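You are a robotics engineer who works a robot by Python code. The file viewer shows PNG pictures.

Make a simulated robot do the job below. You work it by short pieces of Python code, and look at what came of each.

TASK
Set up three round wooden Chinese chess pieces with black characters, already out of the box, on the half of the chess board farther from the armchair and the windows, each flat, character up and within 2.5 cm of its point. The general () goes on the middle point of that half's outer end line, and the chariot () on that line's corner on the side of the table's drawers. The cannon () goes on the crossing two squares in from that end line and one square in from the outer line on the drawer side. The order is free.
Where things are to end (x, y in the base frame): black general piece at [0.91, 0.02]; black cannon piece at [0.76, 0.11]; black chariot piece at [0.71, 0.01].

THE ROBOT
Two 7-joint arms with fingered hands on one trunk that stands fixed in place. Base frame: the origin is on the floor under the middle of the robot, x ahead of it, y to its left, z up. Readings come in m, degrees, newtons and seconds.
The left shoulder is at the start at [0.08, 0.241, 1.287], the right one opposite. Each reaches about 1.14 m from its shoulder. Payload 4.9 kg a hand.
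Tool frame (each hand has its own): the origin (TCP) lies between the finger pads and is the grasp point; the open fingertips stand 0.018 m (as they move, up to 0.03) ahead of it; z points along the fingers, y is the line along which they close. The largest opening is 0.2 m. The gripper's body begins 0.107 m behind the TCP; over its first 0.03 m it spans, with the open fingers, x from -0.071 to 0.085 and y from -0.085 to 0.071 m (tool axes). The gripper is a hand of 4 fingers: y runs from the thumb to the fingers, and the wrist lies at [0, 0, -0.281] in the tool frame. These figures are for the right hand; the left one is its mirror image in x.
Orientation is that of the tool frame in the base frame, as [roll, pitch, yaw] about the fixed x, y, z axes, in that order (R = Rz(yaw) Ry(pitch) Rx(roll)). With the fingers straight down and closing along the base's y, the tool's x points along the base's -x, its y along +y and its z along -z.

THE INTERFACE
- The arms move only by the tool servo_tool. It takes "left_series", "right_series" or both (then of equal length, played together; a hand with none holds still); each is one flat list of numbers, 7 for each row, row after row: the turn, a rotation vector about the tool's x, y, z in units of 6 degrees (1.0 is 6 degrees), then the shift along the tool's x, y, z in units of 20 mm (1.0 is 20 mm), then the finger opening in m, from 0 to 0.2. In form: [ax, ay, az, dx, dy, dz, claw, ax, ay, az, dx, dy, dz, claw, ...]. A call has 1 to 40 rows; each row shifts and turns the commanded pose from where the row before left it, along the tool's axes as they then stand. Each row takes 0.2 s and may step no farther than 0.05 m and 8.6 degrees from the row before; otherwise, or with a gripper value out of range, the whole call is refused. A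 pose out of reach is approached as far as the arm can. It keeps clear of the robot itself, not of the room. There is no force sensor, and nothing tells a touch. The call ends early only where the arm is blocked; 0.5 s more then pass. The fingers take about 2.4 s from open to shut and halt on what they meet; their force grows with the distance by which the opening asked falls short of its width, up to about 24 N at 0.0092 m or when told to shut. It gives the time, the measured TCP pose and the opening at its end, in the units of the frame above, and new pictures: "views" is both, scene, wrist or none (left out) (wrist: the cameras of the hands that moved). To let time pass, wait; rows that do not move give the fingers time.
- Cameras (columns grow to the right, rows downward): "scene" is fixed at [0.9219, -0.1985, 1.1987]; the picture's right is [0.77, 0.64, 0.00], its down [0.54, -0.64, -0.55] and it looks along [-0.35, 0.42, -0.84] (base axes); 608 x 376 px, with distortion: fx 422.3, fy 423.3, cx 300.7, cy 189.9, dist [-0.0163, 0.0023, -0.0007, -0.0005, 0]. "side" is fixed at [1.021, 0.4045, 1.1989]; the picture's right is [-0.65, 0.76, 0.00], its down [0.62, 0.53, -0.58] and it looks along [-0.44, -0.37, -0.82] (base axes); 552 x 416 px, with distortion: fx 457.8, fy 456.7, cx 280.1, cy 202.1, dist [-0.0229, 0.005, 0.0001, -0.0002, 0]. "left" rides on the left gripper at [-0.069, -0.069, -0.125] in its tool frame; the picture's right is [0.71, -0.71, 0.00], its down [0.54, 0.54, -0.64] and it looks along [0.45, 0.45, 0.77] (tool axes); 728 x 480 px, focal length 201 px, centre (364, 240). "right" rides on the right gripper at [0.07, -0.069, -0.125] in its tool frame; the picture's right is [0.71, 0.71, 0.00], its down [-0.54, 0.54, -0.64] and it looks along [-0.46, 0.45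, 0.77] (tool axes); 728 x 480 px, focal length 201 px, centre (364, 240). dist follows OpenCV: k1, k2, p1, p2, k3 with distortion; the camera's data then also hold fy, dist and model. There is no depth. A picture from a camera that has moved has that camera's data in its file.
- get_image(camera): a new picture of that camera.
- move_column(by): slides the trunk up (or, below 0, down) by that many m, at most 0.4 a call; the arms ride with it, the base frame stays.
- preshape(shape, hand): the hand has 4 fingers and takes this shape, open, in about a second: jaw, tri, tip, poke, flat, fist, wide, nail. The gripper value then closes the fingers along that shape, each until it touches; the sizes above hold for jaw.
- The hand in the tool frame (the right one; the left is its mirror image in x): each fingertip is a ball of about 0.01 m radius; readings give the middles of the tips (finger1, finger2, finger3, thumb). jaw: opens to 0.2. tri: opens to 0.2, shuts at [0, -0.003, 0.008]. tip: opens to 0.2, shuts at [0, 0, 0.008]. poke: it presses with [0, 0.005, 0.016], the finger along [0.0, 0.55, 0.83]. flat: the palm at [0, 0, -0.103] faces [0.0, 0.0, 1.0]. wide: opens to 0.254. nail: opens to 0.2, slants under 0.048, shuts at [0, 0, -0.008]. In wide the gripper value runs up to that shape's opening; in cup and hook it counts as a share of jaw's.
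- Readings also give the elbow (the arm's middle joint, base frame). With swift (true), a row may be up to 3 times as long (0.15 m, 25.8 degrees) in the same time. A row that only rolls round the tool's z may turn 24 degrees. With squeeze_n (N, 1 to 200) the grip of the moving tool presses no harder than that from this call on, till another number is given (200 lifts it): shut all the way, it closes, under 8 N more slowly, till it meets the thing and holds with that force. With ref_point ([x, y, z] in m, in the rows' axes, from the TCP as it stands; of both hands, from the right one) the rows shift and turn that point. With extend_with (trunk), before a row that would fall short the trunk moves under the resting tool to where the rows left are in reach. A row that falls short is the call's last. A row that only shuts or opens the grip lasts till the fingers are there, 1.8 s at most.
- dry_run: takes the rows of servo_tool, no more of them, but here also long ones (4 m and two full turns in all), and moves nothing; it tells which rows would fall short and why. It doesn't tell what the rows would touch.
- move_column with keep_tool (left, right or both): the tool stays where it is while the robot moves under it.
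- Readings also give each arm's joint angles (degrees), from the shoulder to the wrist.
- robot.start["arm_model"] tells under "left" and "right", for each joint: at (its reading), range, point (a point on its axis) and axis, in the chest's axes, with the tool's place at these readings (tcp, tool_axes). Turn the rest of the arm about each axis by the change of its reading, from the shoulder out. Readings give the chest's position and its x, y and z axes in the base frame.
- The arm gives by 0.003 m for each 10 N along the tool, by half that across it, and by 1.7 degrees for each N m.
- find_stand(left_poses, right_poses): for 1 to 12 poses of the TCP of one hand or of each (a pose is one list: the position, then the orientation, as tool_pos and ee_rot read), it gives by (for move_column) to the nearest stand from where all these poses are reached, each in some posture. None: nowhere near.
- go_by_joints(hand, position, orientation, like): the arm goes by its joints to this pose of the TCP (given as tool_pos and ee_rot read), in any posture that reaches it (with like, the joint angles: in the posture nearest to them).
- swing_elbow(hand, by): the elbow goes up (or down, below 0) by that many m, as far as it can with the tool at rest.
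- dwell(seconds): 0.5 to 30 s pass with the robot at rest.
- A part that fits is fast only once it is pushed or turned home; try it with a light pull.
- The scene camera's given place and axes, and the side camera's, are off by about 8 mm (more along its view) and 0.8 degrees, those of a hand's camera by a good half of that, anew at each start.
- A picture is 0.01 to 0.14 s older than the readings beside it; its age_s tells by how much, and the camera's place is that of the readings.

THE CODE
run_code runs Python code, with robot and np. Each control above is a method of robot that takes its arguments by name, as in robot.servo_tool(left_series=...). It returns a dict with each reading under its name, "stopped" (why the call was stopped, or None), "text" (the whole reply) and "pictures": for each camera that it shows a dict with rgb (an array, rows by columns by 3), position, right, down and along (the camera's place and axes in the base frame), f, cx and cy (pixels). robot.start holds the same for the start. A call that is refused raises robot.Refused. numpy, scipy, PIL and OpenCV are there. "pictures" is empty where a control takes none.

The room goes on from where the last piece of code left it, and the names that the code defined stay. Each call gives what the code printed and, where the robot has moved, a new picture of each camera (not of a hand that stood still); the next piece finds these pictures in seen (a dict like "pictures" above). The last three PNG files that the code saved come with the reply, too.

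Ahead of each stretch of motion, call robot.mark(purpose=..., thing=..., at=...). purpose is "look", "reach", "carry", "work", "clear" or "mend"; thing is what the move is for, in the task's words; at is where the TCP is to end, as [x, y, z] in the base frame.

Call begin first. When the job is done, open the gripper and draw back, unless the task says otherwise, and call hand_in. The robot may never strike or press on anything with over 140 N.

Request:
begin()

```text
The code runs in /workdir/runs/start0.
clock: 0.0
left_tool_pos: [0.4089, 0.2836, 0.6079]
left_ee_rot: [180.0, 0.0, 179.9]
left_grip_width: 0.1999
left_shape: jaw
left_fingertips: [[-0.1102, 0.0, 0.0079], [0.0, 0.11, 0.0081], [0.1098, 0.0003, 0.0079], [0.0003, -0.1097, 0.008]]
left_joint angles: [8.9, -16.0, -1.1, 117.8, -0.3, -101.7, 82.1]
left_elbow: [-0.0017, 0.2259, 0.8464]
right_tool_pos: [0.4937, -0.0515, 0.6989]
right_ee_rot: [180.0, -0.1, -180.0]
right_grip_width: 0.1999
right_shape: jaw
right_fingertips: [[0.1092, 0.0002, 0.0081], [-0.0004, 0.1087, 0.0084], [-0.1086, 0.0, 0.0081], [0.0007, -0.1095, 0.0074]]
right_joint angles: [-21.6, 2.8, -3.3, 112.4, 0.1, -115.1, -65.0]
right_elbow: [0.1408, -0.2144, 0.8374]
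trunk travel left (down, up): [-0.305, 0.535]
chest position: [0.0024, 0.0001, 1.2877]
chest axes: [[1.0, -0.0002, -0.0021], [0.0002, 1.0, -0.0005], [0.0021, 0.0005, 1.0]]
at 0 s; pictures: scene, right, left, side
```

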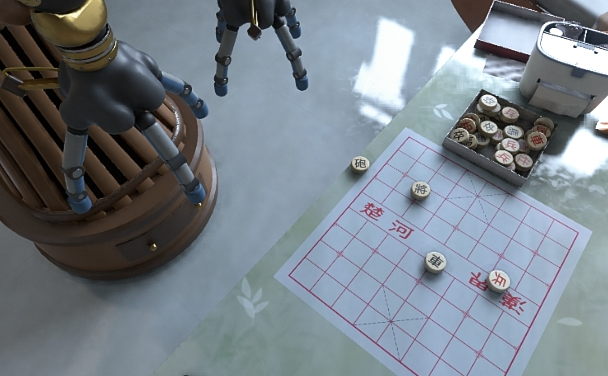

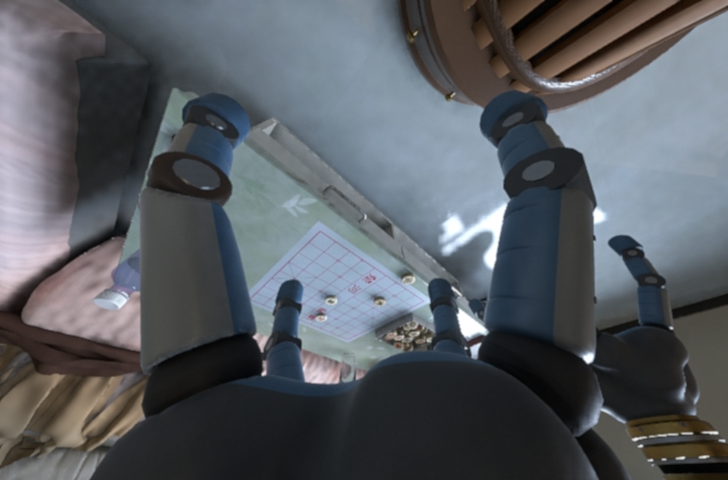

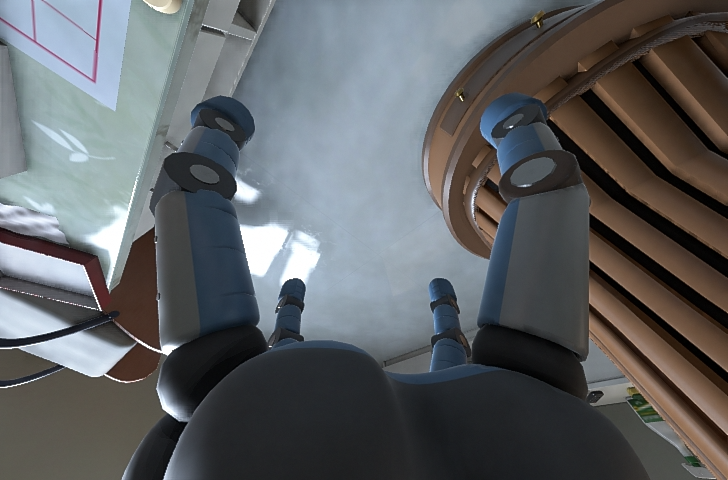

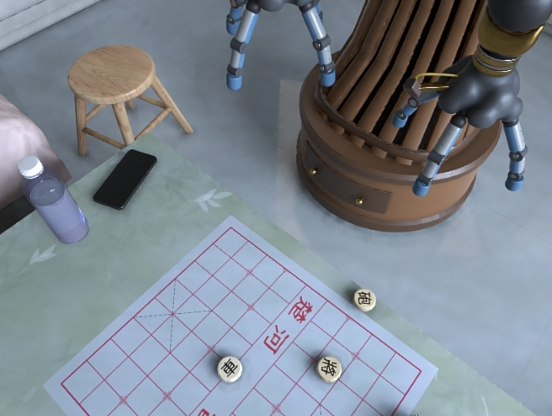

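```python
from PIL import Image
import cv2
print(robot.start.keys())
P=robot.start['pictures']
for k,v in P.items():
    print(k,{a:(b if a!='rgb' else b.shape) for a,b in v.items()})
for k in ['scene','side']:
    im=Image.fromarray(P[k]['rgb']); im.resize((im.width*3,im.height*3),Image.LANCZOS).save(f'{k}3.png')
print(robot.start['arm_model'])
print(robot.start.get('text'))
```

```text
dict_keys(['stopped', 'text', 'clock', 'left_tool_pos', 'left_ee_rot', 'left_grip_width', 'left_shape', 'left_fingertips', 'left_joint angles', 'left_elbow', 'right_tool_pos', 'right_ee_rot', 'right_grip_width', 'right_shape', 'right_fingertips', 'right_joint angles', 'right_elbow', 'trunk travel left (down, up)', 'chest position', 'chest axes', 'pictures', 'arm_model'])
scene {'position': array([ 0.9219, -0.1985,  1.1987]), 'right': array([0.7655, 0.6435, 0.    ]), 'down': array([ 0.5389, -0.6411, -0.5465]), 'along': array([-0.3516,  0.4183, -0.8375]), 'f': 422.3, 'cx': 300.7, 'cy': 189.9, 'fy': 423.3, 'dist': array([-0.0163,  0.0023, -0.0007, -0.0005,  0.    ]), 'model': 'radial', 'age_s': 0.11, 'rgb': (376, 608, 3)}
right {'position': array([ 0.4256, -0.1182,  0.8237]), 'right': array([-0.7074,  0.7068,  0.0013]), 'down': array([0.543 , 0.5422, 0.6412]), 'along': array([ 0.4525,  0.4543, -0.7673]), 'f': 201.4, 'cx': 364.0, 'cy': 240.0, 'age_s': 0.139, 'rgb': (480, 728, 3)}
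left {'position': array([0.4788, 0.2128, 0.7337]), 'right': array([-7.079e-01, -7.063e-01,  3.000e-04]), 'down': array([-0.5404,  0.5418,  0.6438]), 'along': array([-0.4549,  0.4556, -0.7652]), 'f': 201.4, 'cx': 364.0, 'cy': 240.0, 'age_s': 0.115, 'rgb': (480, 728, 3)}
side {'position': array([1.021 , 0.4045, 1.1989]), 'right': array([-0.6456,  0.7637,  0.    ]), 'down': array([ 0.6237,  0.5273, -0.577 ]), 'along': array([-0.4407, -0.3725, -0.8167]), 'f': 457.8, 'cx': 280.1, 'cy': 202.1, 'fy': 456.7, 'dist': array([-0.0229,  0.005 ,  0.0001, -0.0002,  0.    ]), 'model': 'radial', 'age_s': 0.132, 'rgb': (416, 552, 3)}
{'left': {'at': [8.88, -16.0, -1.12, 117.76, -0.31, -101.69, 82.11], 'range': [[-107.0, 107.0], [-66.0, 124.0], [-147.0, 147.0], [2.0, 147.0], [-164.0, 164.0], [-115.0, 115.0], [-172.0, 172.0]], 'point': [[0.0771, 0.2402, 0.1107], [0.0773, 0.2403, 0.0004], [0.041, 0.2346, -0.1286], [-0.0042, 0.2268, -0.441], [0.1324, 0.2455, -0.4543], [0.4045, 0.2831, -0.3965], [0.4047, 0.2831, -0.4665]], 'axis': [[-0.0021, -0.0005, 1.0], [0.1544, -0.988, -0.0002], [0.2704, 0.0421, 0.9618], [0.1359, -0.9907, 0.0051], [-0.9693, -0.134, -0.206], [0.137, -0.9906, -0.0001], [-0.0033, -0.0005, 1.0]], 'slides': [False, False, False, False, False, False, False], 'tcp': [0.4054, 0.2832, -0.6772], 'tool_axes': [[-1.0, 0.0003, -0.0033], [0.0003, 1.0, 0.0005], [0.0033, 0.0005, -1.0]]}, 'right': {'at': [-21.61, 2.8, -3.3, 112.37, 0.14, -115.12, -65.03], 'range': [[-107.0, 107.0], [-66.0, 124.0], [-147.0, 147.0], [2.0, 147.0], [-164.0, 164.0], [-115.0, 115.0], [-172.0, 172.0]], 'point': [[0.0771, -0.2417, 0.1105], [0.0773, -0.2416, 0.0002], [0.0837, -0.2391, -0.1338], [0.1361, -0.2159, -0.4443], [0.2604, -0.1581, -0.4253], [0.4905, -0.0509, -0.3054], [0.4907, -0.0509, -0.3754]], 'axis':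 [[0.0021, 0.0005, -1.0], [0.3682, -0.9297, 0.0003], [0.0476, 0.0185, -0.9987], [0.421, -0.9071, 0.0032], [0.8195, 0.3819, 0.4273], [0.422, -0.9066, 0.001], [0.0032, 0.0004, -1.0]], 'slides': [False, False, False, False, False, False, False], 'tcp': [0.4914, -0.0508, -0.5861], 'tool_axes': [[-1.0, 0.0002, -0.0032], [0.0002, 1.0, 0.0004], [0.0032, 0.0004, -1.0]]}}
clock: 0.0
left_tool_pos: [0.4089, 0.2836, 0.6079]
left_ee_rot: [180.0, 0.0, 179.9]
left_grip_width: 0.1999
left_shape: jaw
left_fingertips: [[-0.1102, 0.0, 0.0079], [0.0, 0.11, 0.0081], [0.1098, 0.0003, 0.0079], [0.0003, -0.1097, 0.008]]
left_joint angles: [8.9, -16.0, -1.1, 117.8, -0.3, -101.7, 82.1]
left_elbow: [-0.0017, 0.2259, 0.8464]
right_tool_pos: [0.4937, -0.0515, 0.6989]
right_ee_rot: [180.0, -0.1, -180.0]
right_grip_width: 0.1999
right_shape: jaw
right_fingertips: [[0.1092, 0.0002, 0.0081], [-0.0004, 0.1087, 0.0084], [-0.1086, 0.0, 0.0081], [0.0007, -0.1095, 0.0074]]
right_joint angles: [-21.6, 2.8, -3.3, 112.4, 0.1, -115.1, -65.0]
right_elbow: [0.1408, -0.2144, 0.8374]
trunk travel left (down, up): [-0.305, 0.535]
chest position: [0.0024, 0.0001, 1.2877]
chest axes: [[1.0, -0.0002, -0.0021], [0.0002, 1.0, -0.0005], [0.0021, 0.0005, 1.0]]
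at 0 s; pictures: scene3.png, side3.png
```

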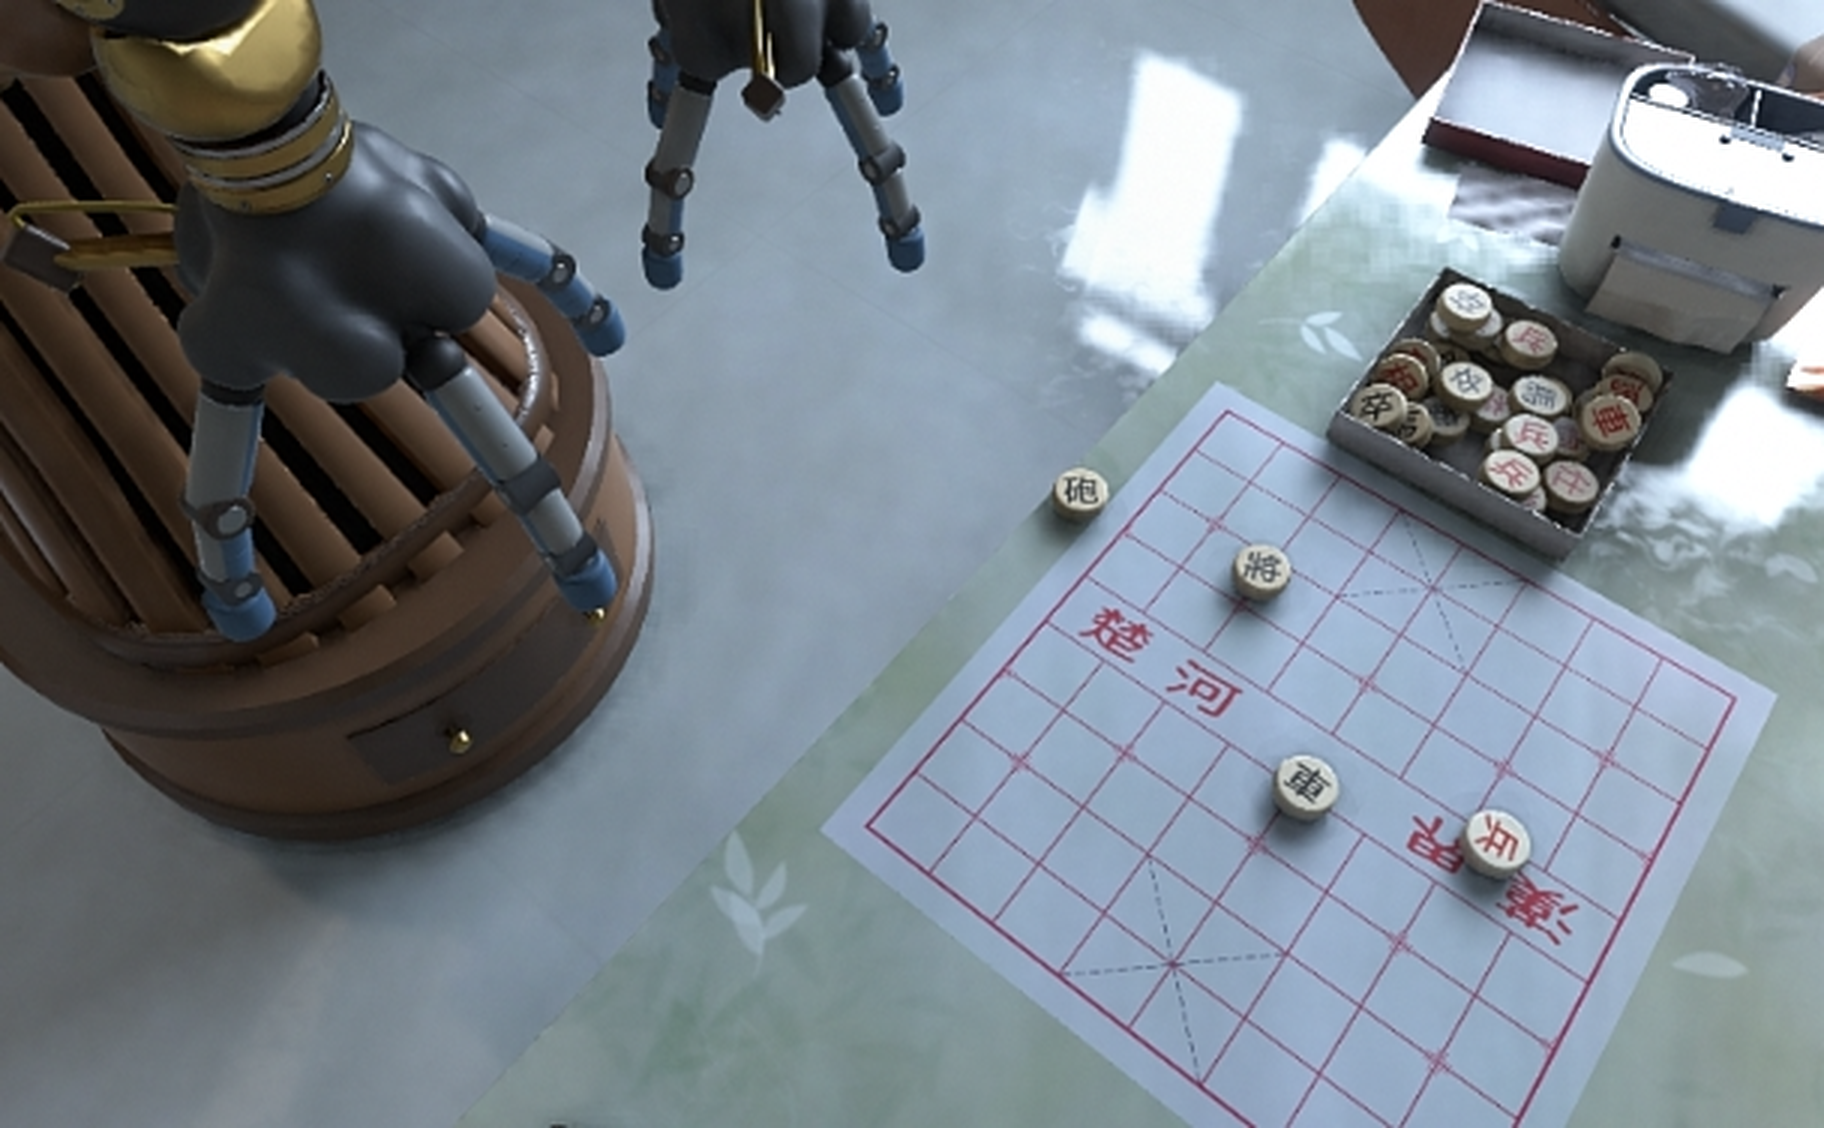

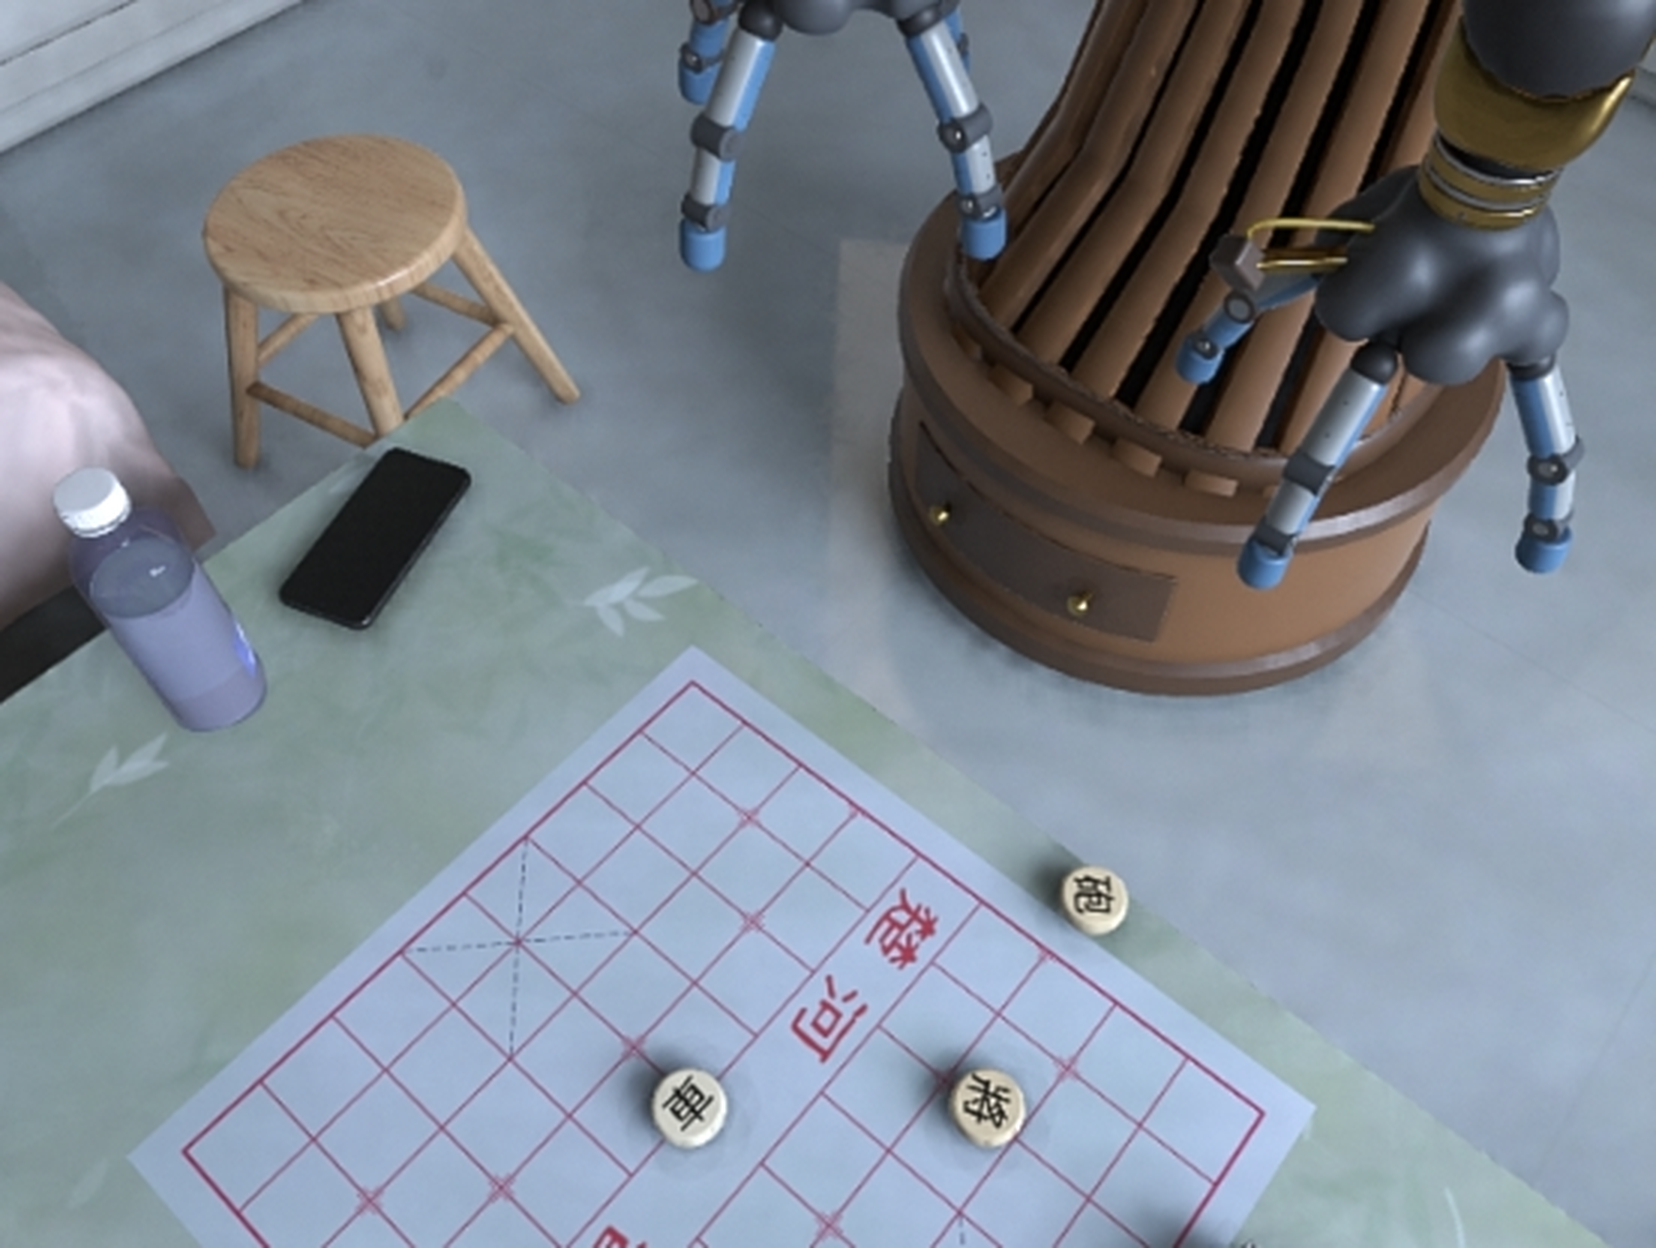

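```python
from scipy.spatial.transform import Rotation as Rot
from scipy.optimize import least_squares
def cam(p):
    R=np.array([p['right'],p['down'],p['along']],float)
    u,s,vt=np.linalg.svd(R); R=u@vt
    return dict(R=R,t=np.array(p['position'],float),fx=p['f'],fy=p.get('fy',p['f']),cx=p['cx'],cy=p['cy'],d=np.array(p.get('dist',np.zeros(5)),float))
def proj(c,X):
    X=np.atleast_2d(X); q=(X-c['t'])@c['R'].T
    x=q[:,0]/q[:,2]; y=q[:,1]/q[:,2]; r2=x*x+y*y
    k1,k2,p1,p2,k3=c['d']; f=1+k1*r2+k2*r2**2+k3*r2**3
    xd=x*f+2*p1*x*y+p2*(r2+2*x*x); yd=y*f+p1*(r2+2*y*y)+2*p2*x*y
    return np.c_[c['fx']*xd+c['cx'],c['fy']*yd+c['cy']]
def ray(c,uv):
    K=np.array([[c['fx'],0,c['cx']],[0,c['fy'],c['cy']],[0,0,1]])
    n=cv2.undistortPoints(np.array([[uv]],float),K,c['d'])[0,0]
    d=c['R'].T@np.array([n[0],n[1],1]); return d/np.linalg.norm(d)
def onz(c,uv,z):
    d=ray(c,uv); return c['t']+d*(z-c['t'][2])/d[2]
def tri(obs):
    A=np.zeros((3,3));b=np.zeros(3)
    for c,uv in obs:
        d=ray(c,uv);M=np.eye(3)-np.outer(d,d);A+=M;b+=M@c['t']
    X=np.linalg.solve(A,b)
    return X,[np.round(proj(c,X)[0]-uv,1) for c,uv in obs]
C0={k:cam(v) for k,v in P.items()}
s3=lambda u,v:((u+.5)/3-.5,(v+.5)/3-.5)
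pts={'c00':((868,826),(693,682)),'c09':((1227,411),(1264,1112)),'pal':((1173,964),(518,941)),'can':((1019,762),(749,818)),
'cannon':((1081,489),(1094,898)),'general':((1263,567),(988,1103)),'chariot':((1307,783),(689,1104))}
for k,(a,b) in pts.items():
    X,e=tri([(C0['scene'],s3(*a)),(C0['side'],s3(*b))]);print(k,X.round(4),e)
for k in ['right','left']:
    im=Image.fromarray(P[k]['rgb']); im.resize((im.width*2,im.height*2),Image.LANCZOS).save(f'{k}2.png')
```

```text
c00 [0.7126 0.0198 0.4335] [array([1.3, 1.7]), array([ 1.5, -1.4])]
c09 [0.7117 0.449  0.4443] [array([2.4, 2.9]), array([ 3.7, -4.1])]
pal [0.9098 0.0693 0.4408] [array([1.4, 1.5]), array([ 1.6, -1.3])]
can [0.7613 0.1158 0.4356] [array([1.8, 2.2]), array([ 2.2, -2.1])]
cannon [0.6717 0.31   0.4519] [array([2.5, 3.2]), array([ 3.4, -3.7])]
general [0.8091 0.3336 0.4583] [array([2.4, 2.5]), array([ 3.1, -3.2])]
chariot [0.9135 0.213  0.4567] [array([1.9, 1.9]), array([ 2.4, -2.1])]
at 0 s; pictures: right2.png, left2.png
```

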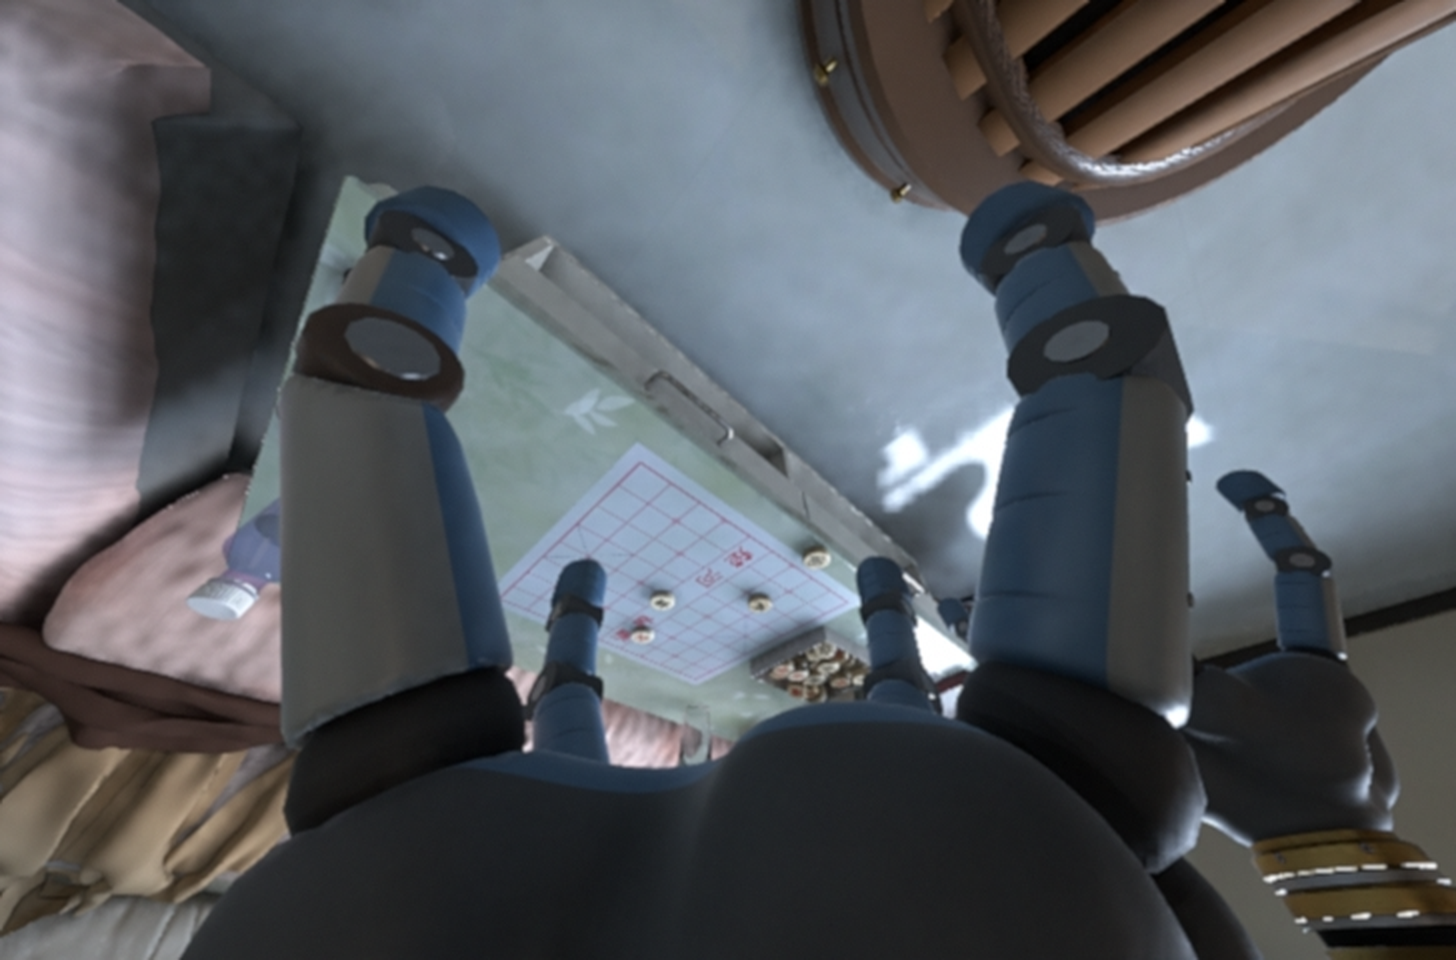

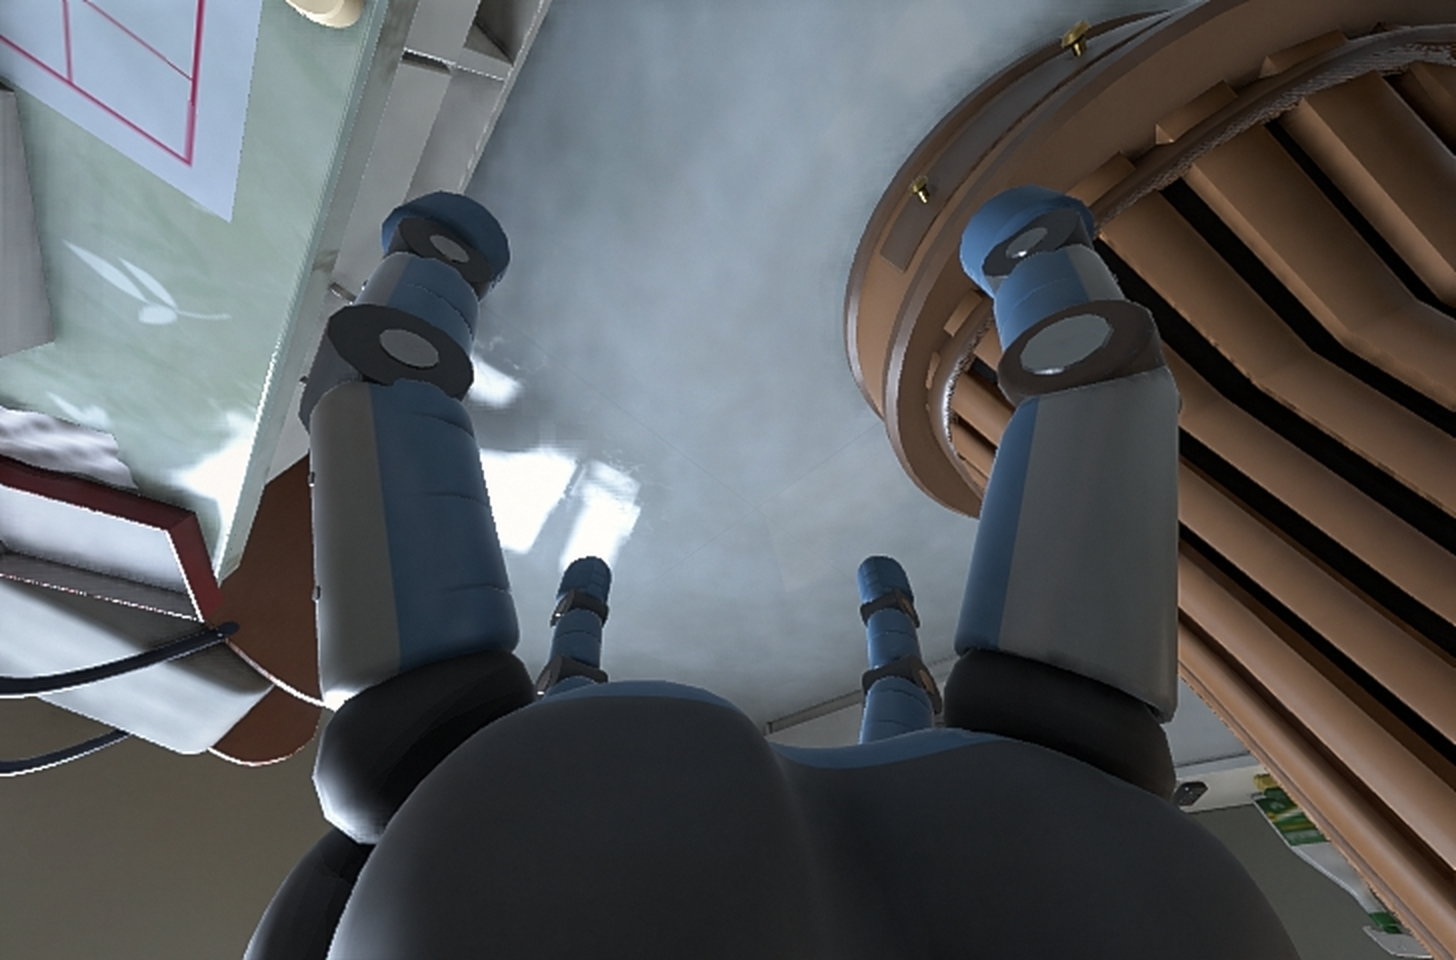

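```python
from scipy.ndimage import map_coordinates, gaussian_filter
def undist(c,uv):
    K=np.array([[c['fx'],0,c['cx']],[0,c['fy'],c['cy']],[0,0,1]])
    return cv2.undistortPoints(np.array(uv,float).reshape(-1,1,2),K,c['d']).reshape(-1,2)
def redist(c,n):
    cc=dict(c,R=np.eye(3),t=np.zeros(3)); return proj(cc,np.c_[n,np.ones(len(n))])
s2=lambda u,v:((u+.5)/2-.5,(v+.5)/2-.5)
init={'scene':{(0,0):s3(868,826),(0,9):s3(1227,411),(8,9):s3(1734,696),(4,1):s3(1173,964),(4,8):s3(1435,588),(7,2):s3(1437,1060)},
'side':{(0,0):s3(693,682),(0,9):s3(1264,1112),(8,0):s3(184,1153),(4,1):s3(518,941),(7,2):s3(370,1199),(1,7):s3(1067,1068)},
'right':{(0,0):s2(641,462),(0,9):s2(849,603),(8,9):s2(694,680),(8,0):s2(501,598)}}
def Hf(c,H,g):
    q=np.c_[g,np.ones(len(g))]@H.T; return redist(c,q[:,:2]/q[:,2:])
def redness(rgb):
    a=rgb.astype(float); return (a[...,0]-a[...,1])/(a.sum(2)/3+20)*100
def lineobs(c,rgb,fun,w=3.0,thr=2.5):
    red=redness(rgb); gr=rgb.astype(float)[...,1]; out=[]
    segs=[]
    for i in range(9):
        for j in range(9):
            if j==4 and 0<i<8: continue
            segs.append(((i,j),(0,1)))
    for j in range(10):
        for i in range(8): segs.append(((i,j),(1,0)))
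    for g,d in segs:
        g=np.array(g,float);d=np.array(d,float)
        ts=np.linspace(.3,.7,9); uv=fun(g+ts[:,None]*d)
        if not np.all(np.isfinite(uv)) or uv.min()<5 or uv[:,0].max()>rgb.shape[1]-6 or uv[:,1].max()>rgb.shape[0]-6: continue
        t=uv[-1]-uv[0]; t/=np.linalg.norm(t); n=np.array([-t[1],t[0]])
        o=np.linspace(-w,w,25); S=uv[:,None,:]+o[None,:,None]*n
        pr=map_coordinates(red,[S[...,1],S[...,0]],order=1).mean(0)
        pg=map_coordinates(gr,[S[...,1],S[...,0]],order=1).mean(0)
        if abs(pg[0]-pg[-1])>0.12*pg.max(): continue
        base=np.linspace(pr[:2].mean(),pr[-2:].mean(),25); p=pr-base
        if p.max()<thr: continue
        bg=np.linspace(pg[:2].mean(),pg[-2:].mean(),25)-pg
        if bg.max()<3: continue
        q=np.clip(bg-0.3*bg.max(),0,None); off=(q*o).sum()/q.sum()
        out.append((g+.5*d,d,uv[4]+off*n,n))
    return out
LO={}
for k in init:
    c=C0[k]; g=np.array(list(init[k].keys()),float); n=undist(c,list(init[k].values()))
    H,_=cv2.findHomography(g,n)
    for it in range(3):
        lo=lineobs(c,P[k]['rgb'],lambda g:Hf(c,H,g),w=3.0 if k!='right' else 2.5,thr=2.5 if k!='right' else 1.0)
        G=np.array([o[0] for o in lo]);U=np.array([o[2] for o in lo]);N=np.array([o[3] for o in lo])
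        f=lambda h:((Hf(c,np.r_[h,1].reshape(3,3),G)-U)*N).sum(1)
        r=least_squares(f,(H/H[2,2]).ravel()[:8],loss='soft_l1',f_scale=.2,x_scale='jac'); H=np.r_[r.x,1].reshape(3,3)
    LO[k]=lo; print(k,len(lo),np.std(r.fun),np.median(abs(r.fun)))
    for j in range(10):
        m=[(o[0][1]==j and o[1][0]==1) for o in lo]; print(j,round(float(np.mean(r.fun[m])),2) if any(m) else None,end='; ')
    print()
def toolR(e): return Rot.from_euler('xyz',e,degrees=True).as_matrix()
def tipsW(r,h): return np.array(r[h+'_tool_pos'])+np.array(r[h+'_fingertips'])@toolR(r[h+'_ee_rot']).T
S0=robot.start
for k in ['scene','side']:
    im=cv2.resize(P[k]['rgb'],None,fx=3,fy=3,interpolation=cv2.INTER_CUBIC)
    for h in ['left','right']:
        uv=proj(C0[k],tipsW(S0,h)); print(k,h,(uv*3+1).round(0).tolist())
        for u in uv: cv2.circle(im,tuple(int(x) for x in u*3+1),3,(255,0,0),-1)
    for o in LO[k]: cv2.circle(im,tuple(int(round(x)) for x in o[2]*3+1),2,(0,255,0),-1)
    Image.fromarray(im).save(f'{k}3.png')
```

```text
scene 137 0.03151820025027088 0.017185776694686603
0 -0.05; 1 0.01; 2 0.06; 3 -0.02; 4 0.01; 5 -0.02; 6 0.02; 7 -0.02; 8 -0.0; 9 0.02; 
side 94 0.05731253525237418 0.023999696446225162
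0 -0.01; 1 -0.0; 2 0.04; 3 -0.02; 4 0.03; 5 -0.04; 6 0.03; 7 -0.07; 8 0.01; 9 0.09; 
right 111 0.09930187866276087 0.058522395926886225
0 -0.03; 1 0.03; 2 0.08; 3 -0.02; 4 0.05; 5 -0.05; 6 -0.0; 7 -0.09; 8 0.02; 9 0.03; 
scene left [[906.0, 272.0], [887.0, 122.0], [675.0, 134.0], [671.0, 286.0]]
scene right [[311.0, 371.0], [601.0, 354.0], [586.0, 594.0], [254.0, 618.0]]
side left [[1261.0, 551.0], [1533.0, 533.0], [1441.0, 338.0], [1197.0, 352.0]]
side right [[941.0, 64.0], [973.0, 223.0], [702.0, 237.0], [696.0, 75.0]]
at 0 s; pictures: scene3.png, side3.png
```

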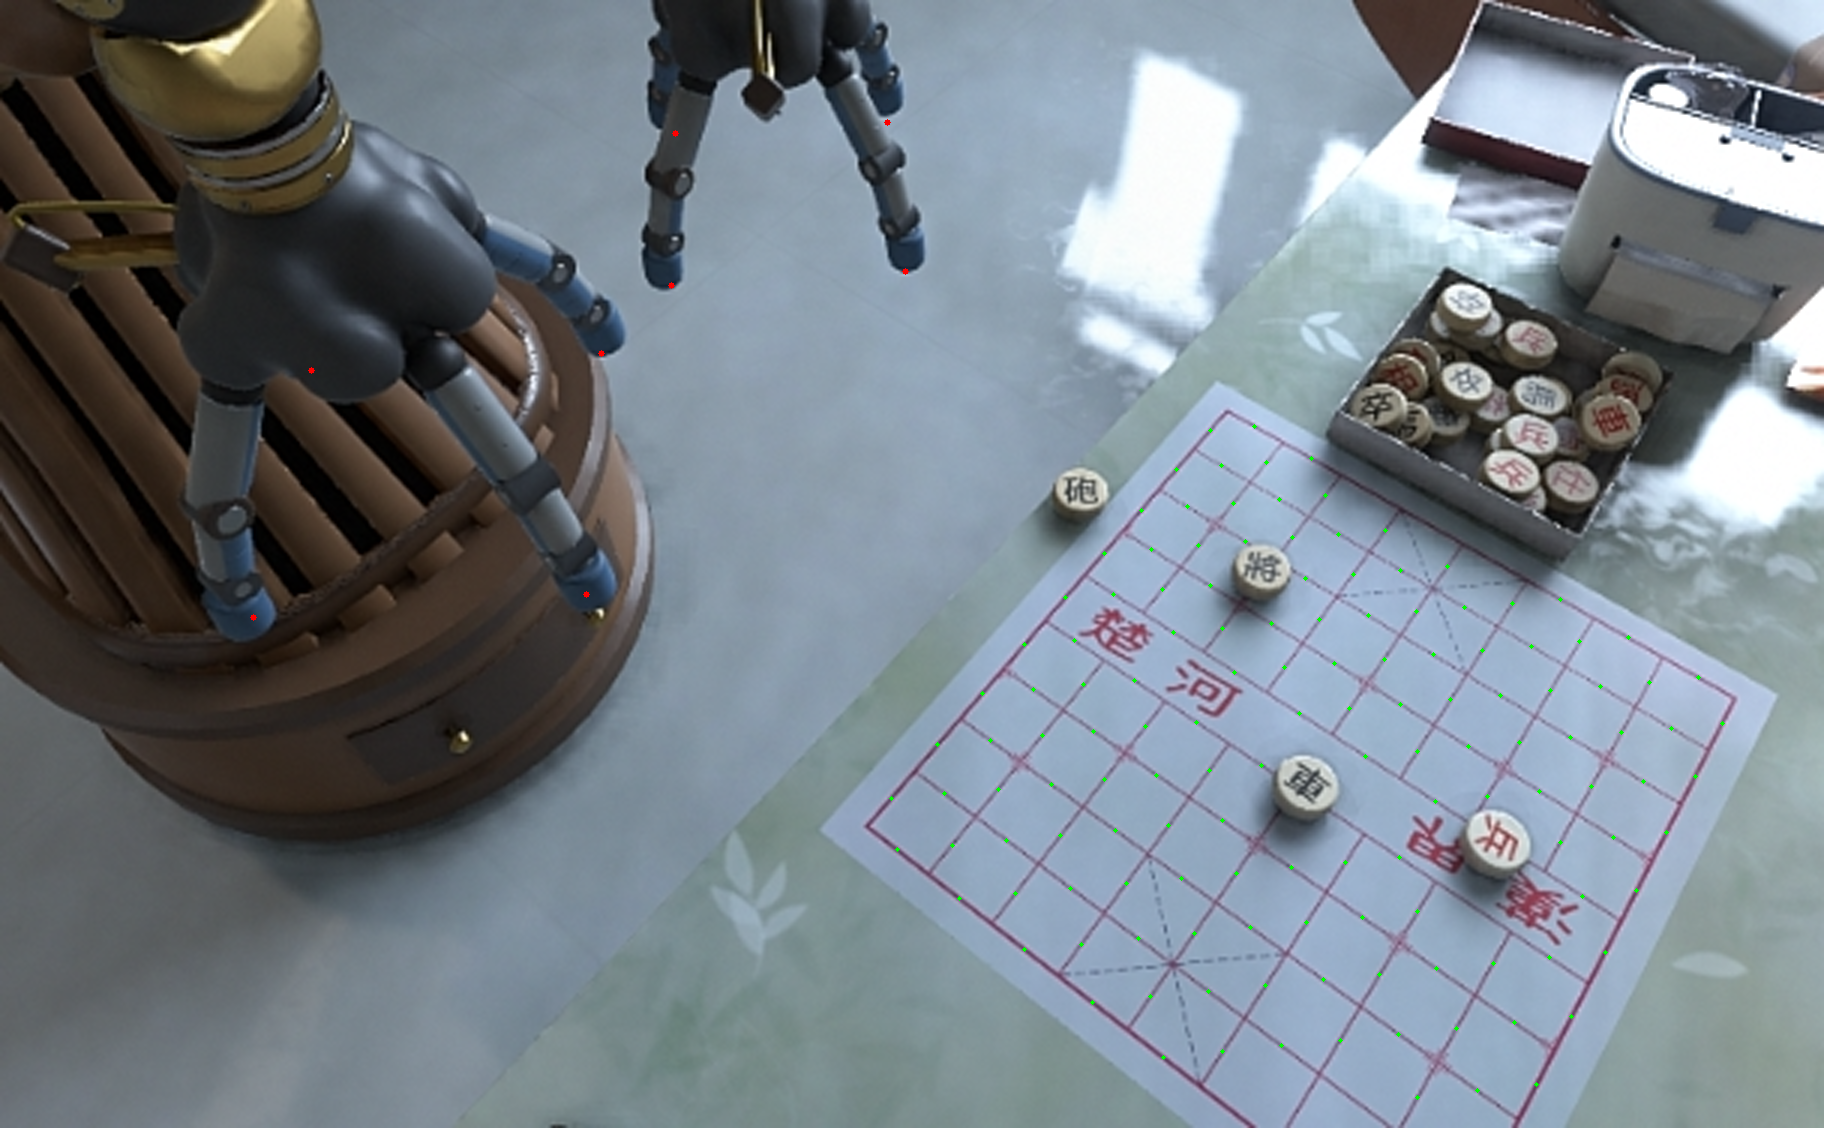

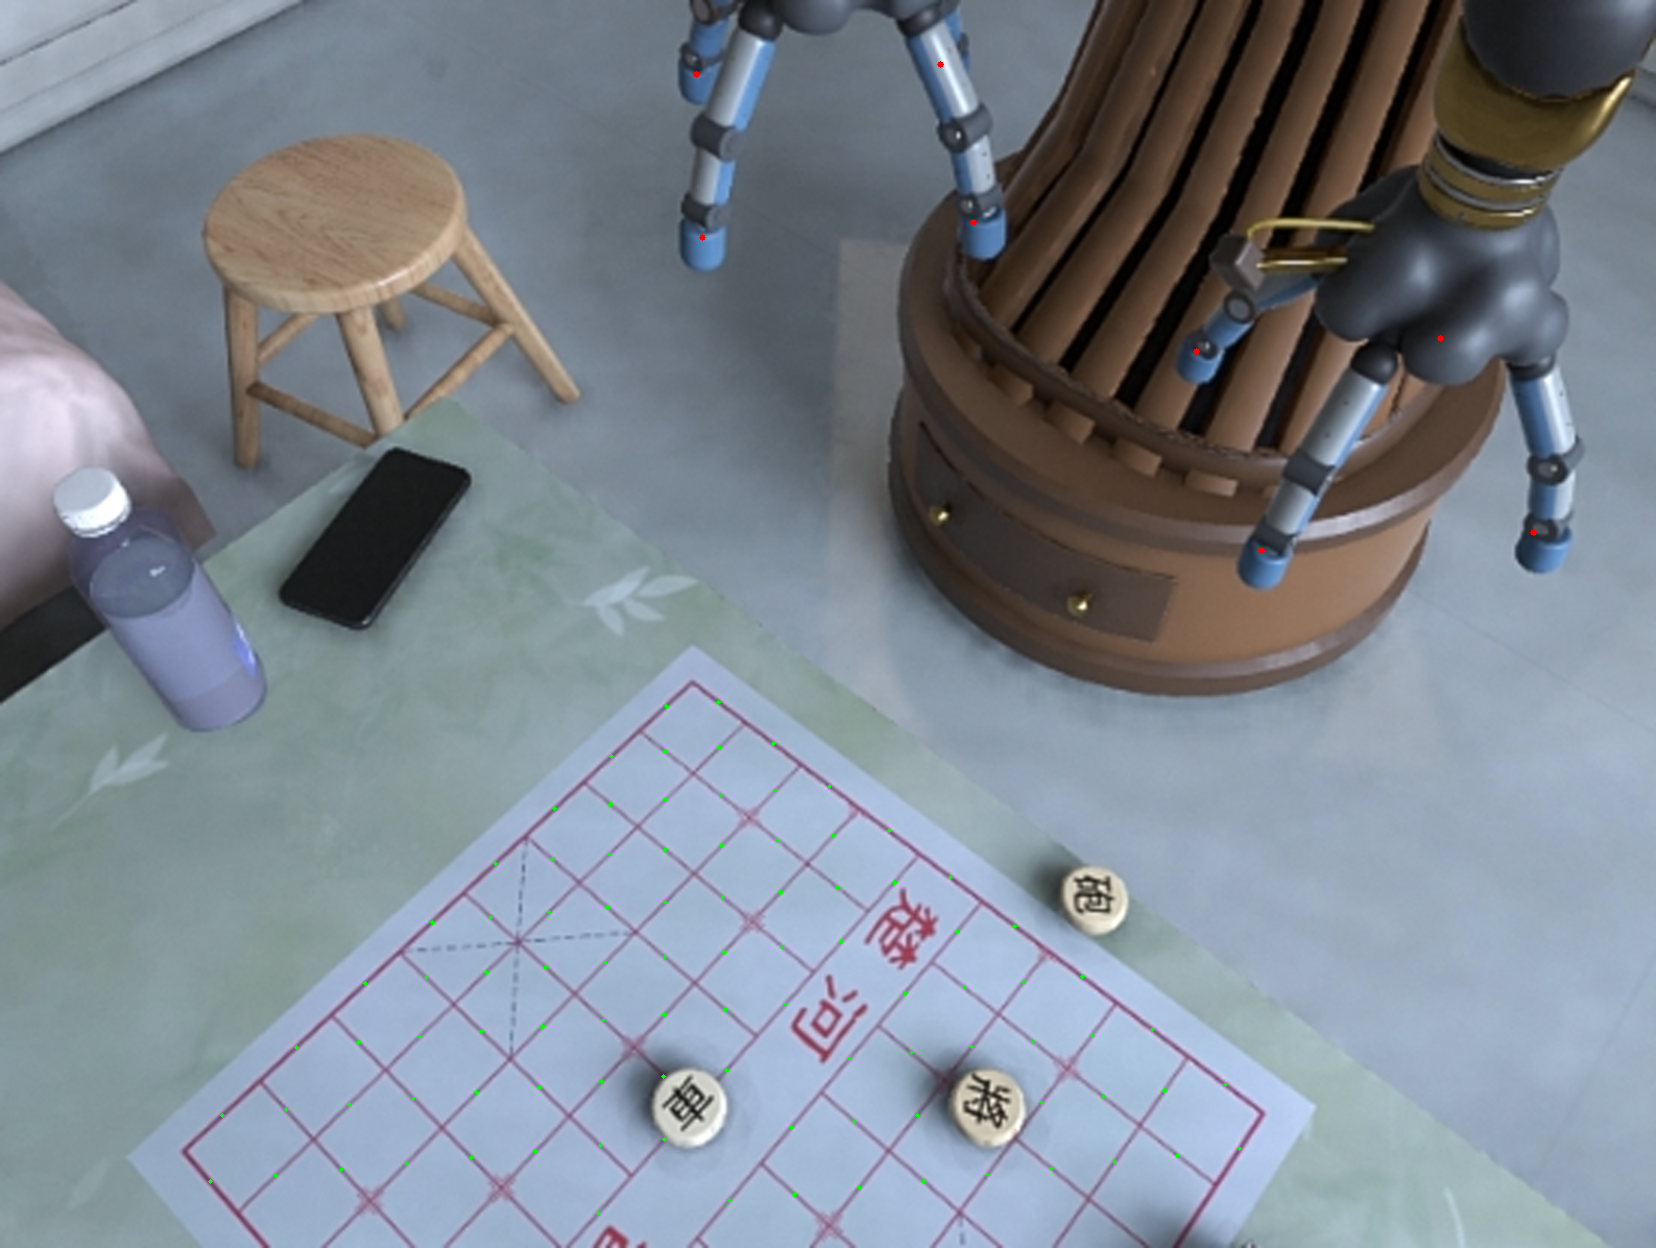

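```python
def adj(c,p):
    # p: shift (cam axes), rotvec (cam axes)
    return dict(c,t=c['t']+c['R'].T@p[:3],R=Rot.from_rotvec(p[3:6]).as_matrix()@c['R'])
def boardW(b,g):
    x0,y0,z,th,sx,sy=b; g=np.atleast_2d(g)
    u=g[:,0]*sx;v=g[:,1]*sy
    return np.c_[x0+u*np.cos(th)-v*np.sin(th),y0+u*np.sin(th)+v*np.cos(th),np.full(len(g),z)]
tipobs=[('scene','left',0,(905,251)),('scene','left',1,(885,97)),('scene','left',3,(663,268)),('scene','right',1,(602,332)),('scene','right',2,(588,585)),('scene','right',3,(242,613)),
('side','left',0,(1262,565)),('side','left',1,(1541,550)),('side','left',3,(1198,362)),('side','right',1,(983,237)),('side','right',2,(702,248)),('side','right',3,(699,84))]
names=['scene','side','right','left']
def res(x,verbose=False):
    b=x[:6]; cs={k:adj(C0[k],x[6+6*i:12+6*i]) for i,k in enumerate(names)}
    out=[]
    for k in LO:
        lo=LO[k];G=np.array([o[0] for o in lo]);U=np.array([o[2] for o in lo]);N=np.array([o[3] for o in lo])
        e=((proj(cs[k],boardW(b,G))-U)*N).sum(1); out.append(e/0.15)
        if verbose: print(k,e.std())
    out.append((proj(cs['left'],boardW(b,[0,9]))[0]-s2(190,163))/0.5)
    out.append((proj(cs['left'],boardW(b,[1,9]))[0]-s2(70,85))/0.5)
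    out.append((proj(cs['left'],boardW(b,[0,8]))[0]-s2(194,81))/0.5)
    for k,h,i,uv in tipobs:
        t=np.array(S0[h+'_fingertips'][i]); rad=np.r_[t[:2]/np.linalg.norm(t[:2]),0]
        X=np.array(S0[h+'_tool_pos'])+toolR(S0[h+'_ee_rot'])@(t+rad*x[30]+np.array([0,0,x[31]]))
        e=proj(cs[k],X)[0]-s3(*uv); out.append(e/0.8)
        if verbose: print(k,h,i,e.round(1))
    for i,k in enumerate(names):
        p=x[6+6*i:12+6*i]; s=1 if i<2 else .55
        out.append(p[:3]/(np.array([.005,.005,.008])*s)); out.append(p[3:]/np.radians(.55*s))
    out.append(x[30:32]/.004)
    out.append((boardW(b,[[0,0],[4,0],[1,2]])[:,:2]-[[.71,.01],[.91,.02],[.76,.11]]).ravel()/.004)
    return np.concatenate(out)
x0=np.r_[.71,.015,.44,0,.049,.048,np.zeros(26)]
r=least_squares(res,x0,loss='soft_l1',x_scale='jac'); res(r.x,True)
cov=np.linalg.inv(r.jac.T@r.jac); print(r.x[:6].round(4),np.sqrt(np.diag(cov))[:6].round(4)); print(r.x[6:30].reshape(4,6).round(4),r.x[30:])
B=r.x[:6]; XB=r.x.copy(); C={k:adj(C0[k],r.x[6+6*i:12+6*i]) for i,k in enumerate(names)}
print(boardW(B,[[0,0],[4,0],[1,2]]))
for k,(a,b) in pts.items():
    X,e=tri([(C['scene'],s3(*a)),(C['side'],s3(*b))]);print(k,X.round(4),e)
# zoomed crops
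tiles=[]
for k,idx in [('scene',0),('side',1)]:
    row=[]
    for n in ['cannon','general','chariot']:
        u,v=s3(*pts[n][idx]); u=int(round(u));v=int(round(v))
        print(k,n,u-20,v-20)
        row.append(cv2.resize(P[k]['rgb'][v-20:v+20,u-20:u+20],None,fx=12,fy=12,interpolation=cv2.INTER_CUBIC))
    tiles.append(np.hstack(row))
Image.fromarray(np.vstack(tiles)).save('crops.png')
```

```text
scene 0.0369323153815552
side 0.057929759896050016
right 0.10156929956350927
scene left 0 [0.6 0.2]
scene left 1 [ 0.2 -0.1]
scene left 3 [0.  0.5]
scene right 1 [-1.   0.2]
scene right 2 [-0.4 -0.8]
scene right 3 [-0.3 -0.5]
side left 0 [-0.4  0.7]
side left 1 [-0.2  0.4]
side left 3 [-0.6  0.2]
side right 1 [-0.3 -0.2]
side right 2 [0.5 0.2]
side right 3 [-0.  -0.6]
[0.7104 0.0117 0.4307 0.0059 0.0494 0.0481] [0.0009 0.0007 0.003  0.0023 0.0001 0.0001]
[[ 0.002   0.0017  0.007   0.0107  0.004  -0.0139]
 [-0.0013 -0.0008 -0.001  -0.0078 -0.0007  0.0088]
 [-0.0016 -0.0026 -0.0026 -0.0007  0.0014 -0.0126]
 [-0.0001 -0.0009 -0.0027 -0.0002  0.0164 -0.007 ]] [ 0.00288593 -0.00234749]
[[0.71036911 0.01173127 0.4307217 ]
 [0.90785882 0.01289053 0.4307217 ]
 [0.75917704 0.10818814 0.4307217 ]]
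c00 [0.7106 0.0124 0.4307] [array([-0.2, -0.2]), array([-0.2,  0.2])]
c09 [0.7076 0.4449 0.4303] [array([-0.2, -0.2]), array([-0.3,  0.3])]
pal [0.9075 0.0611 0.4314] [array([-0.1, -0.1]), array([-0.1,  0.1])]
can [0.7587 0.1083 0.4292] [array([0. , 0.1]), array([ 0.1, -0.1])]
cannon [0.6686 0.3037 0.4431] [array([0.2, 0.2]), array([ 0.3, -0.3])]
general [0.8059 0.3281 0.4446] [array([-0.1, -0.1]), array([-0.1,  0.1])]
chariot [0.9112 0.206  0.4436] [array([-0.1, -0.1]), array([-0.1,  0.1])]
scene cannon 340 143
scene general 401 169
scene chariot 415 241
side cannon 344 279
side general 309 347
side chariot 209 348
at 0 s; pictures: crops.png
```

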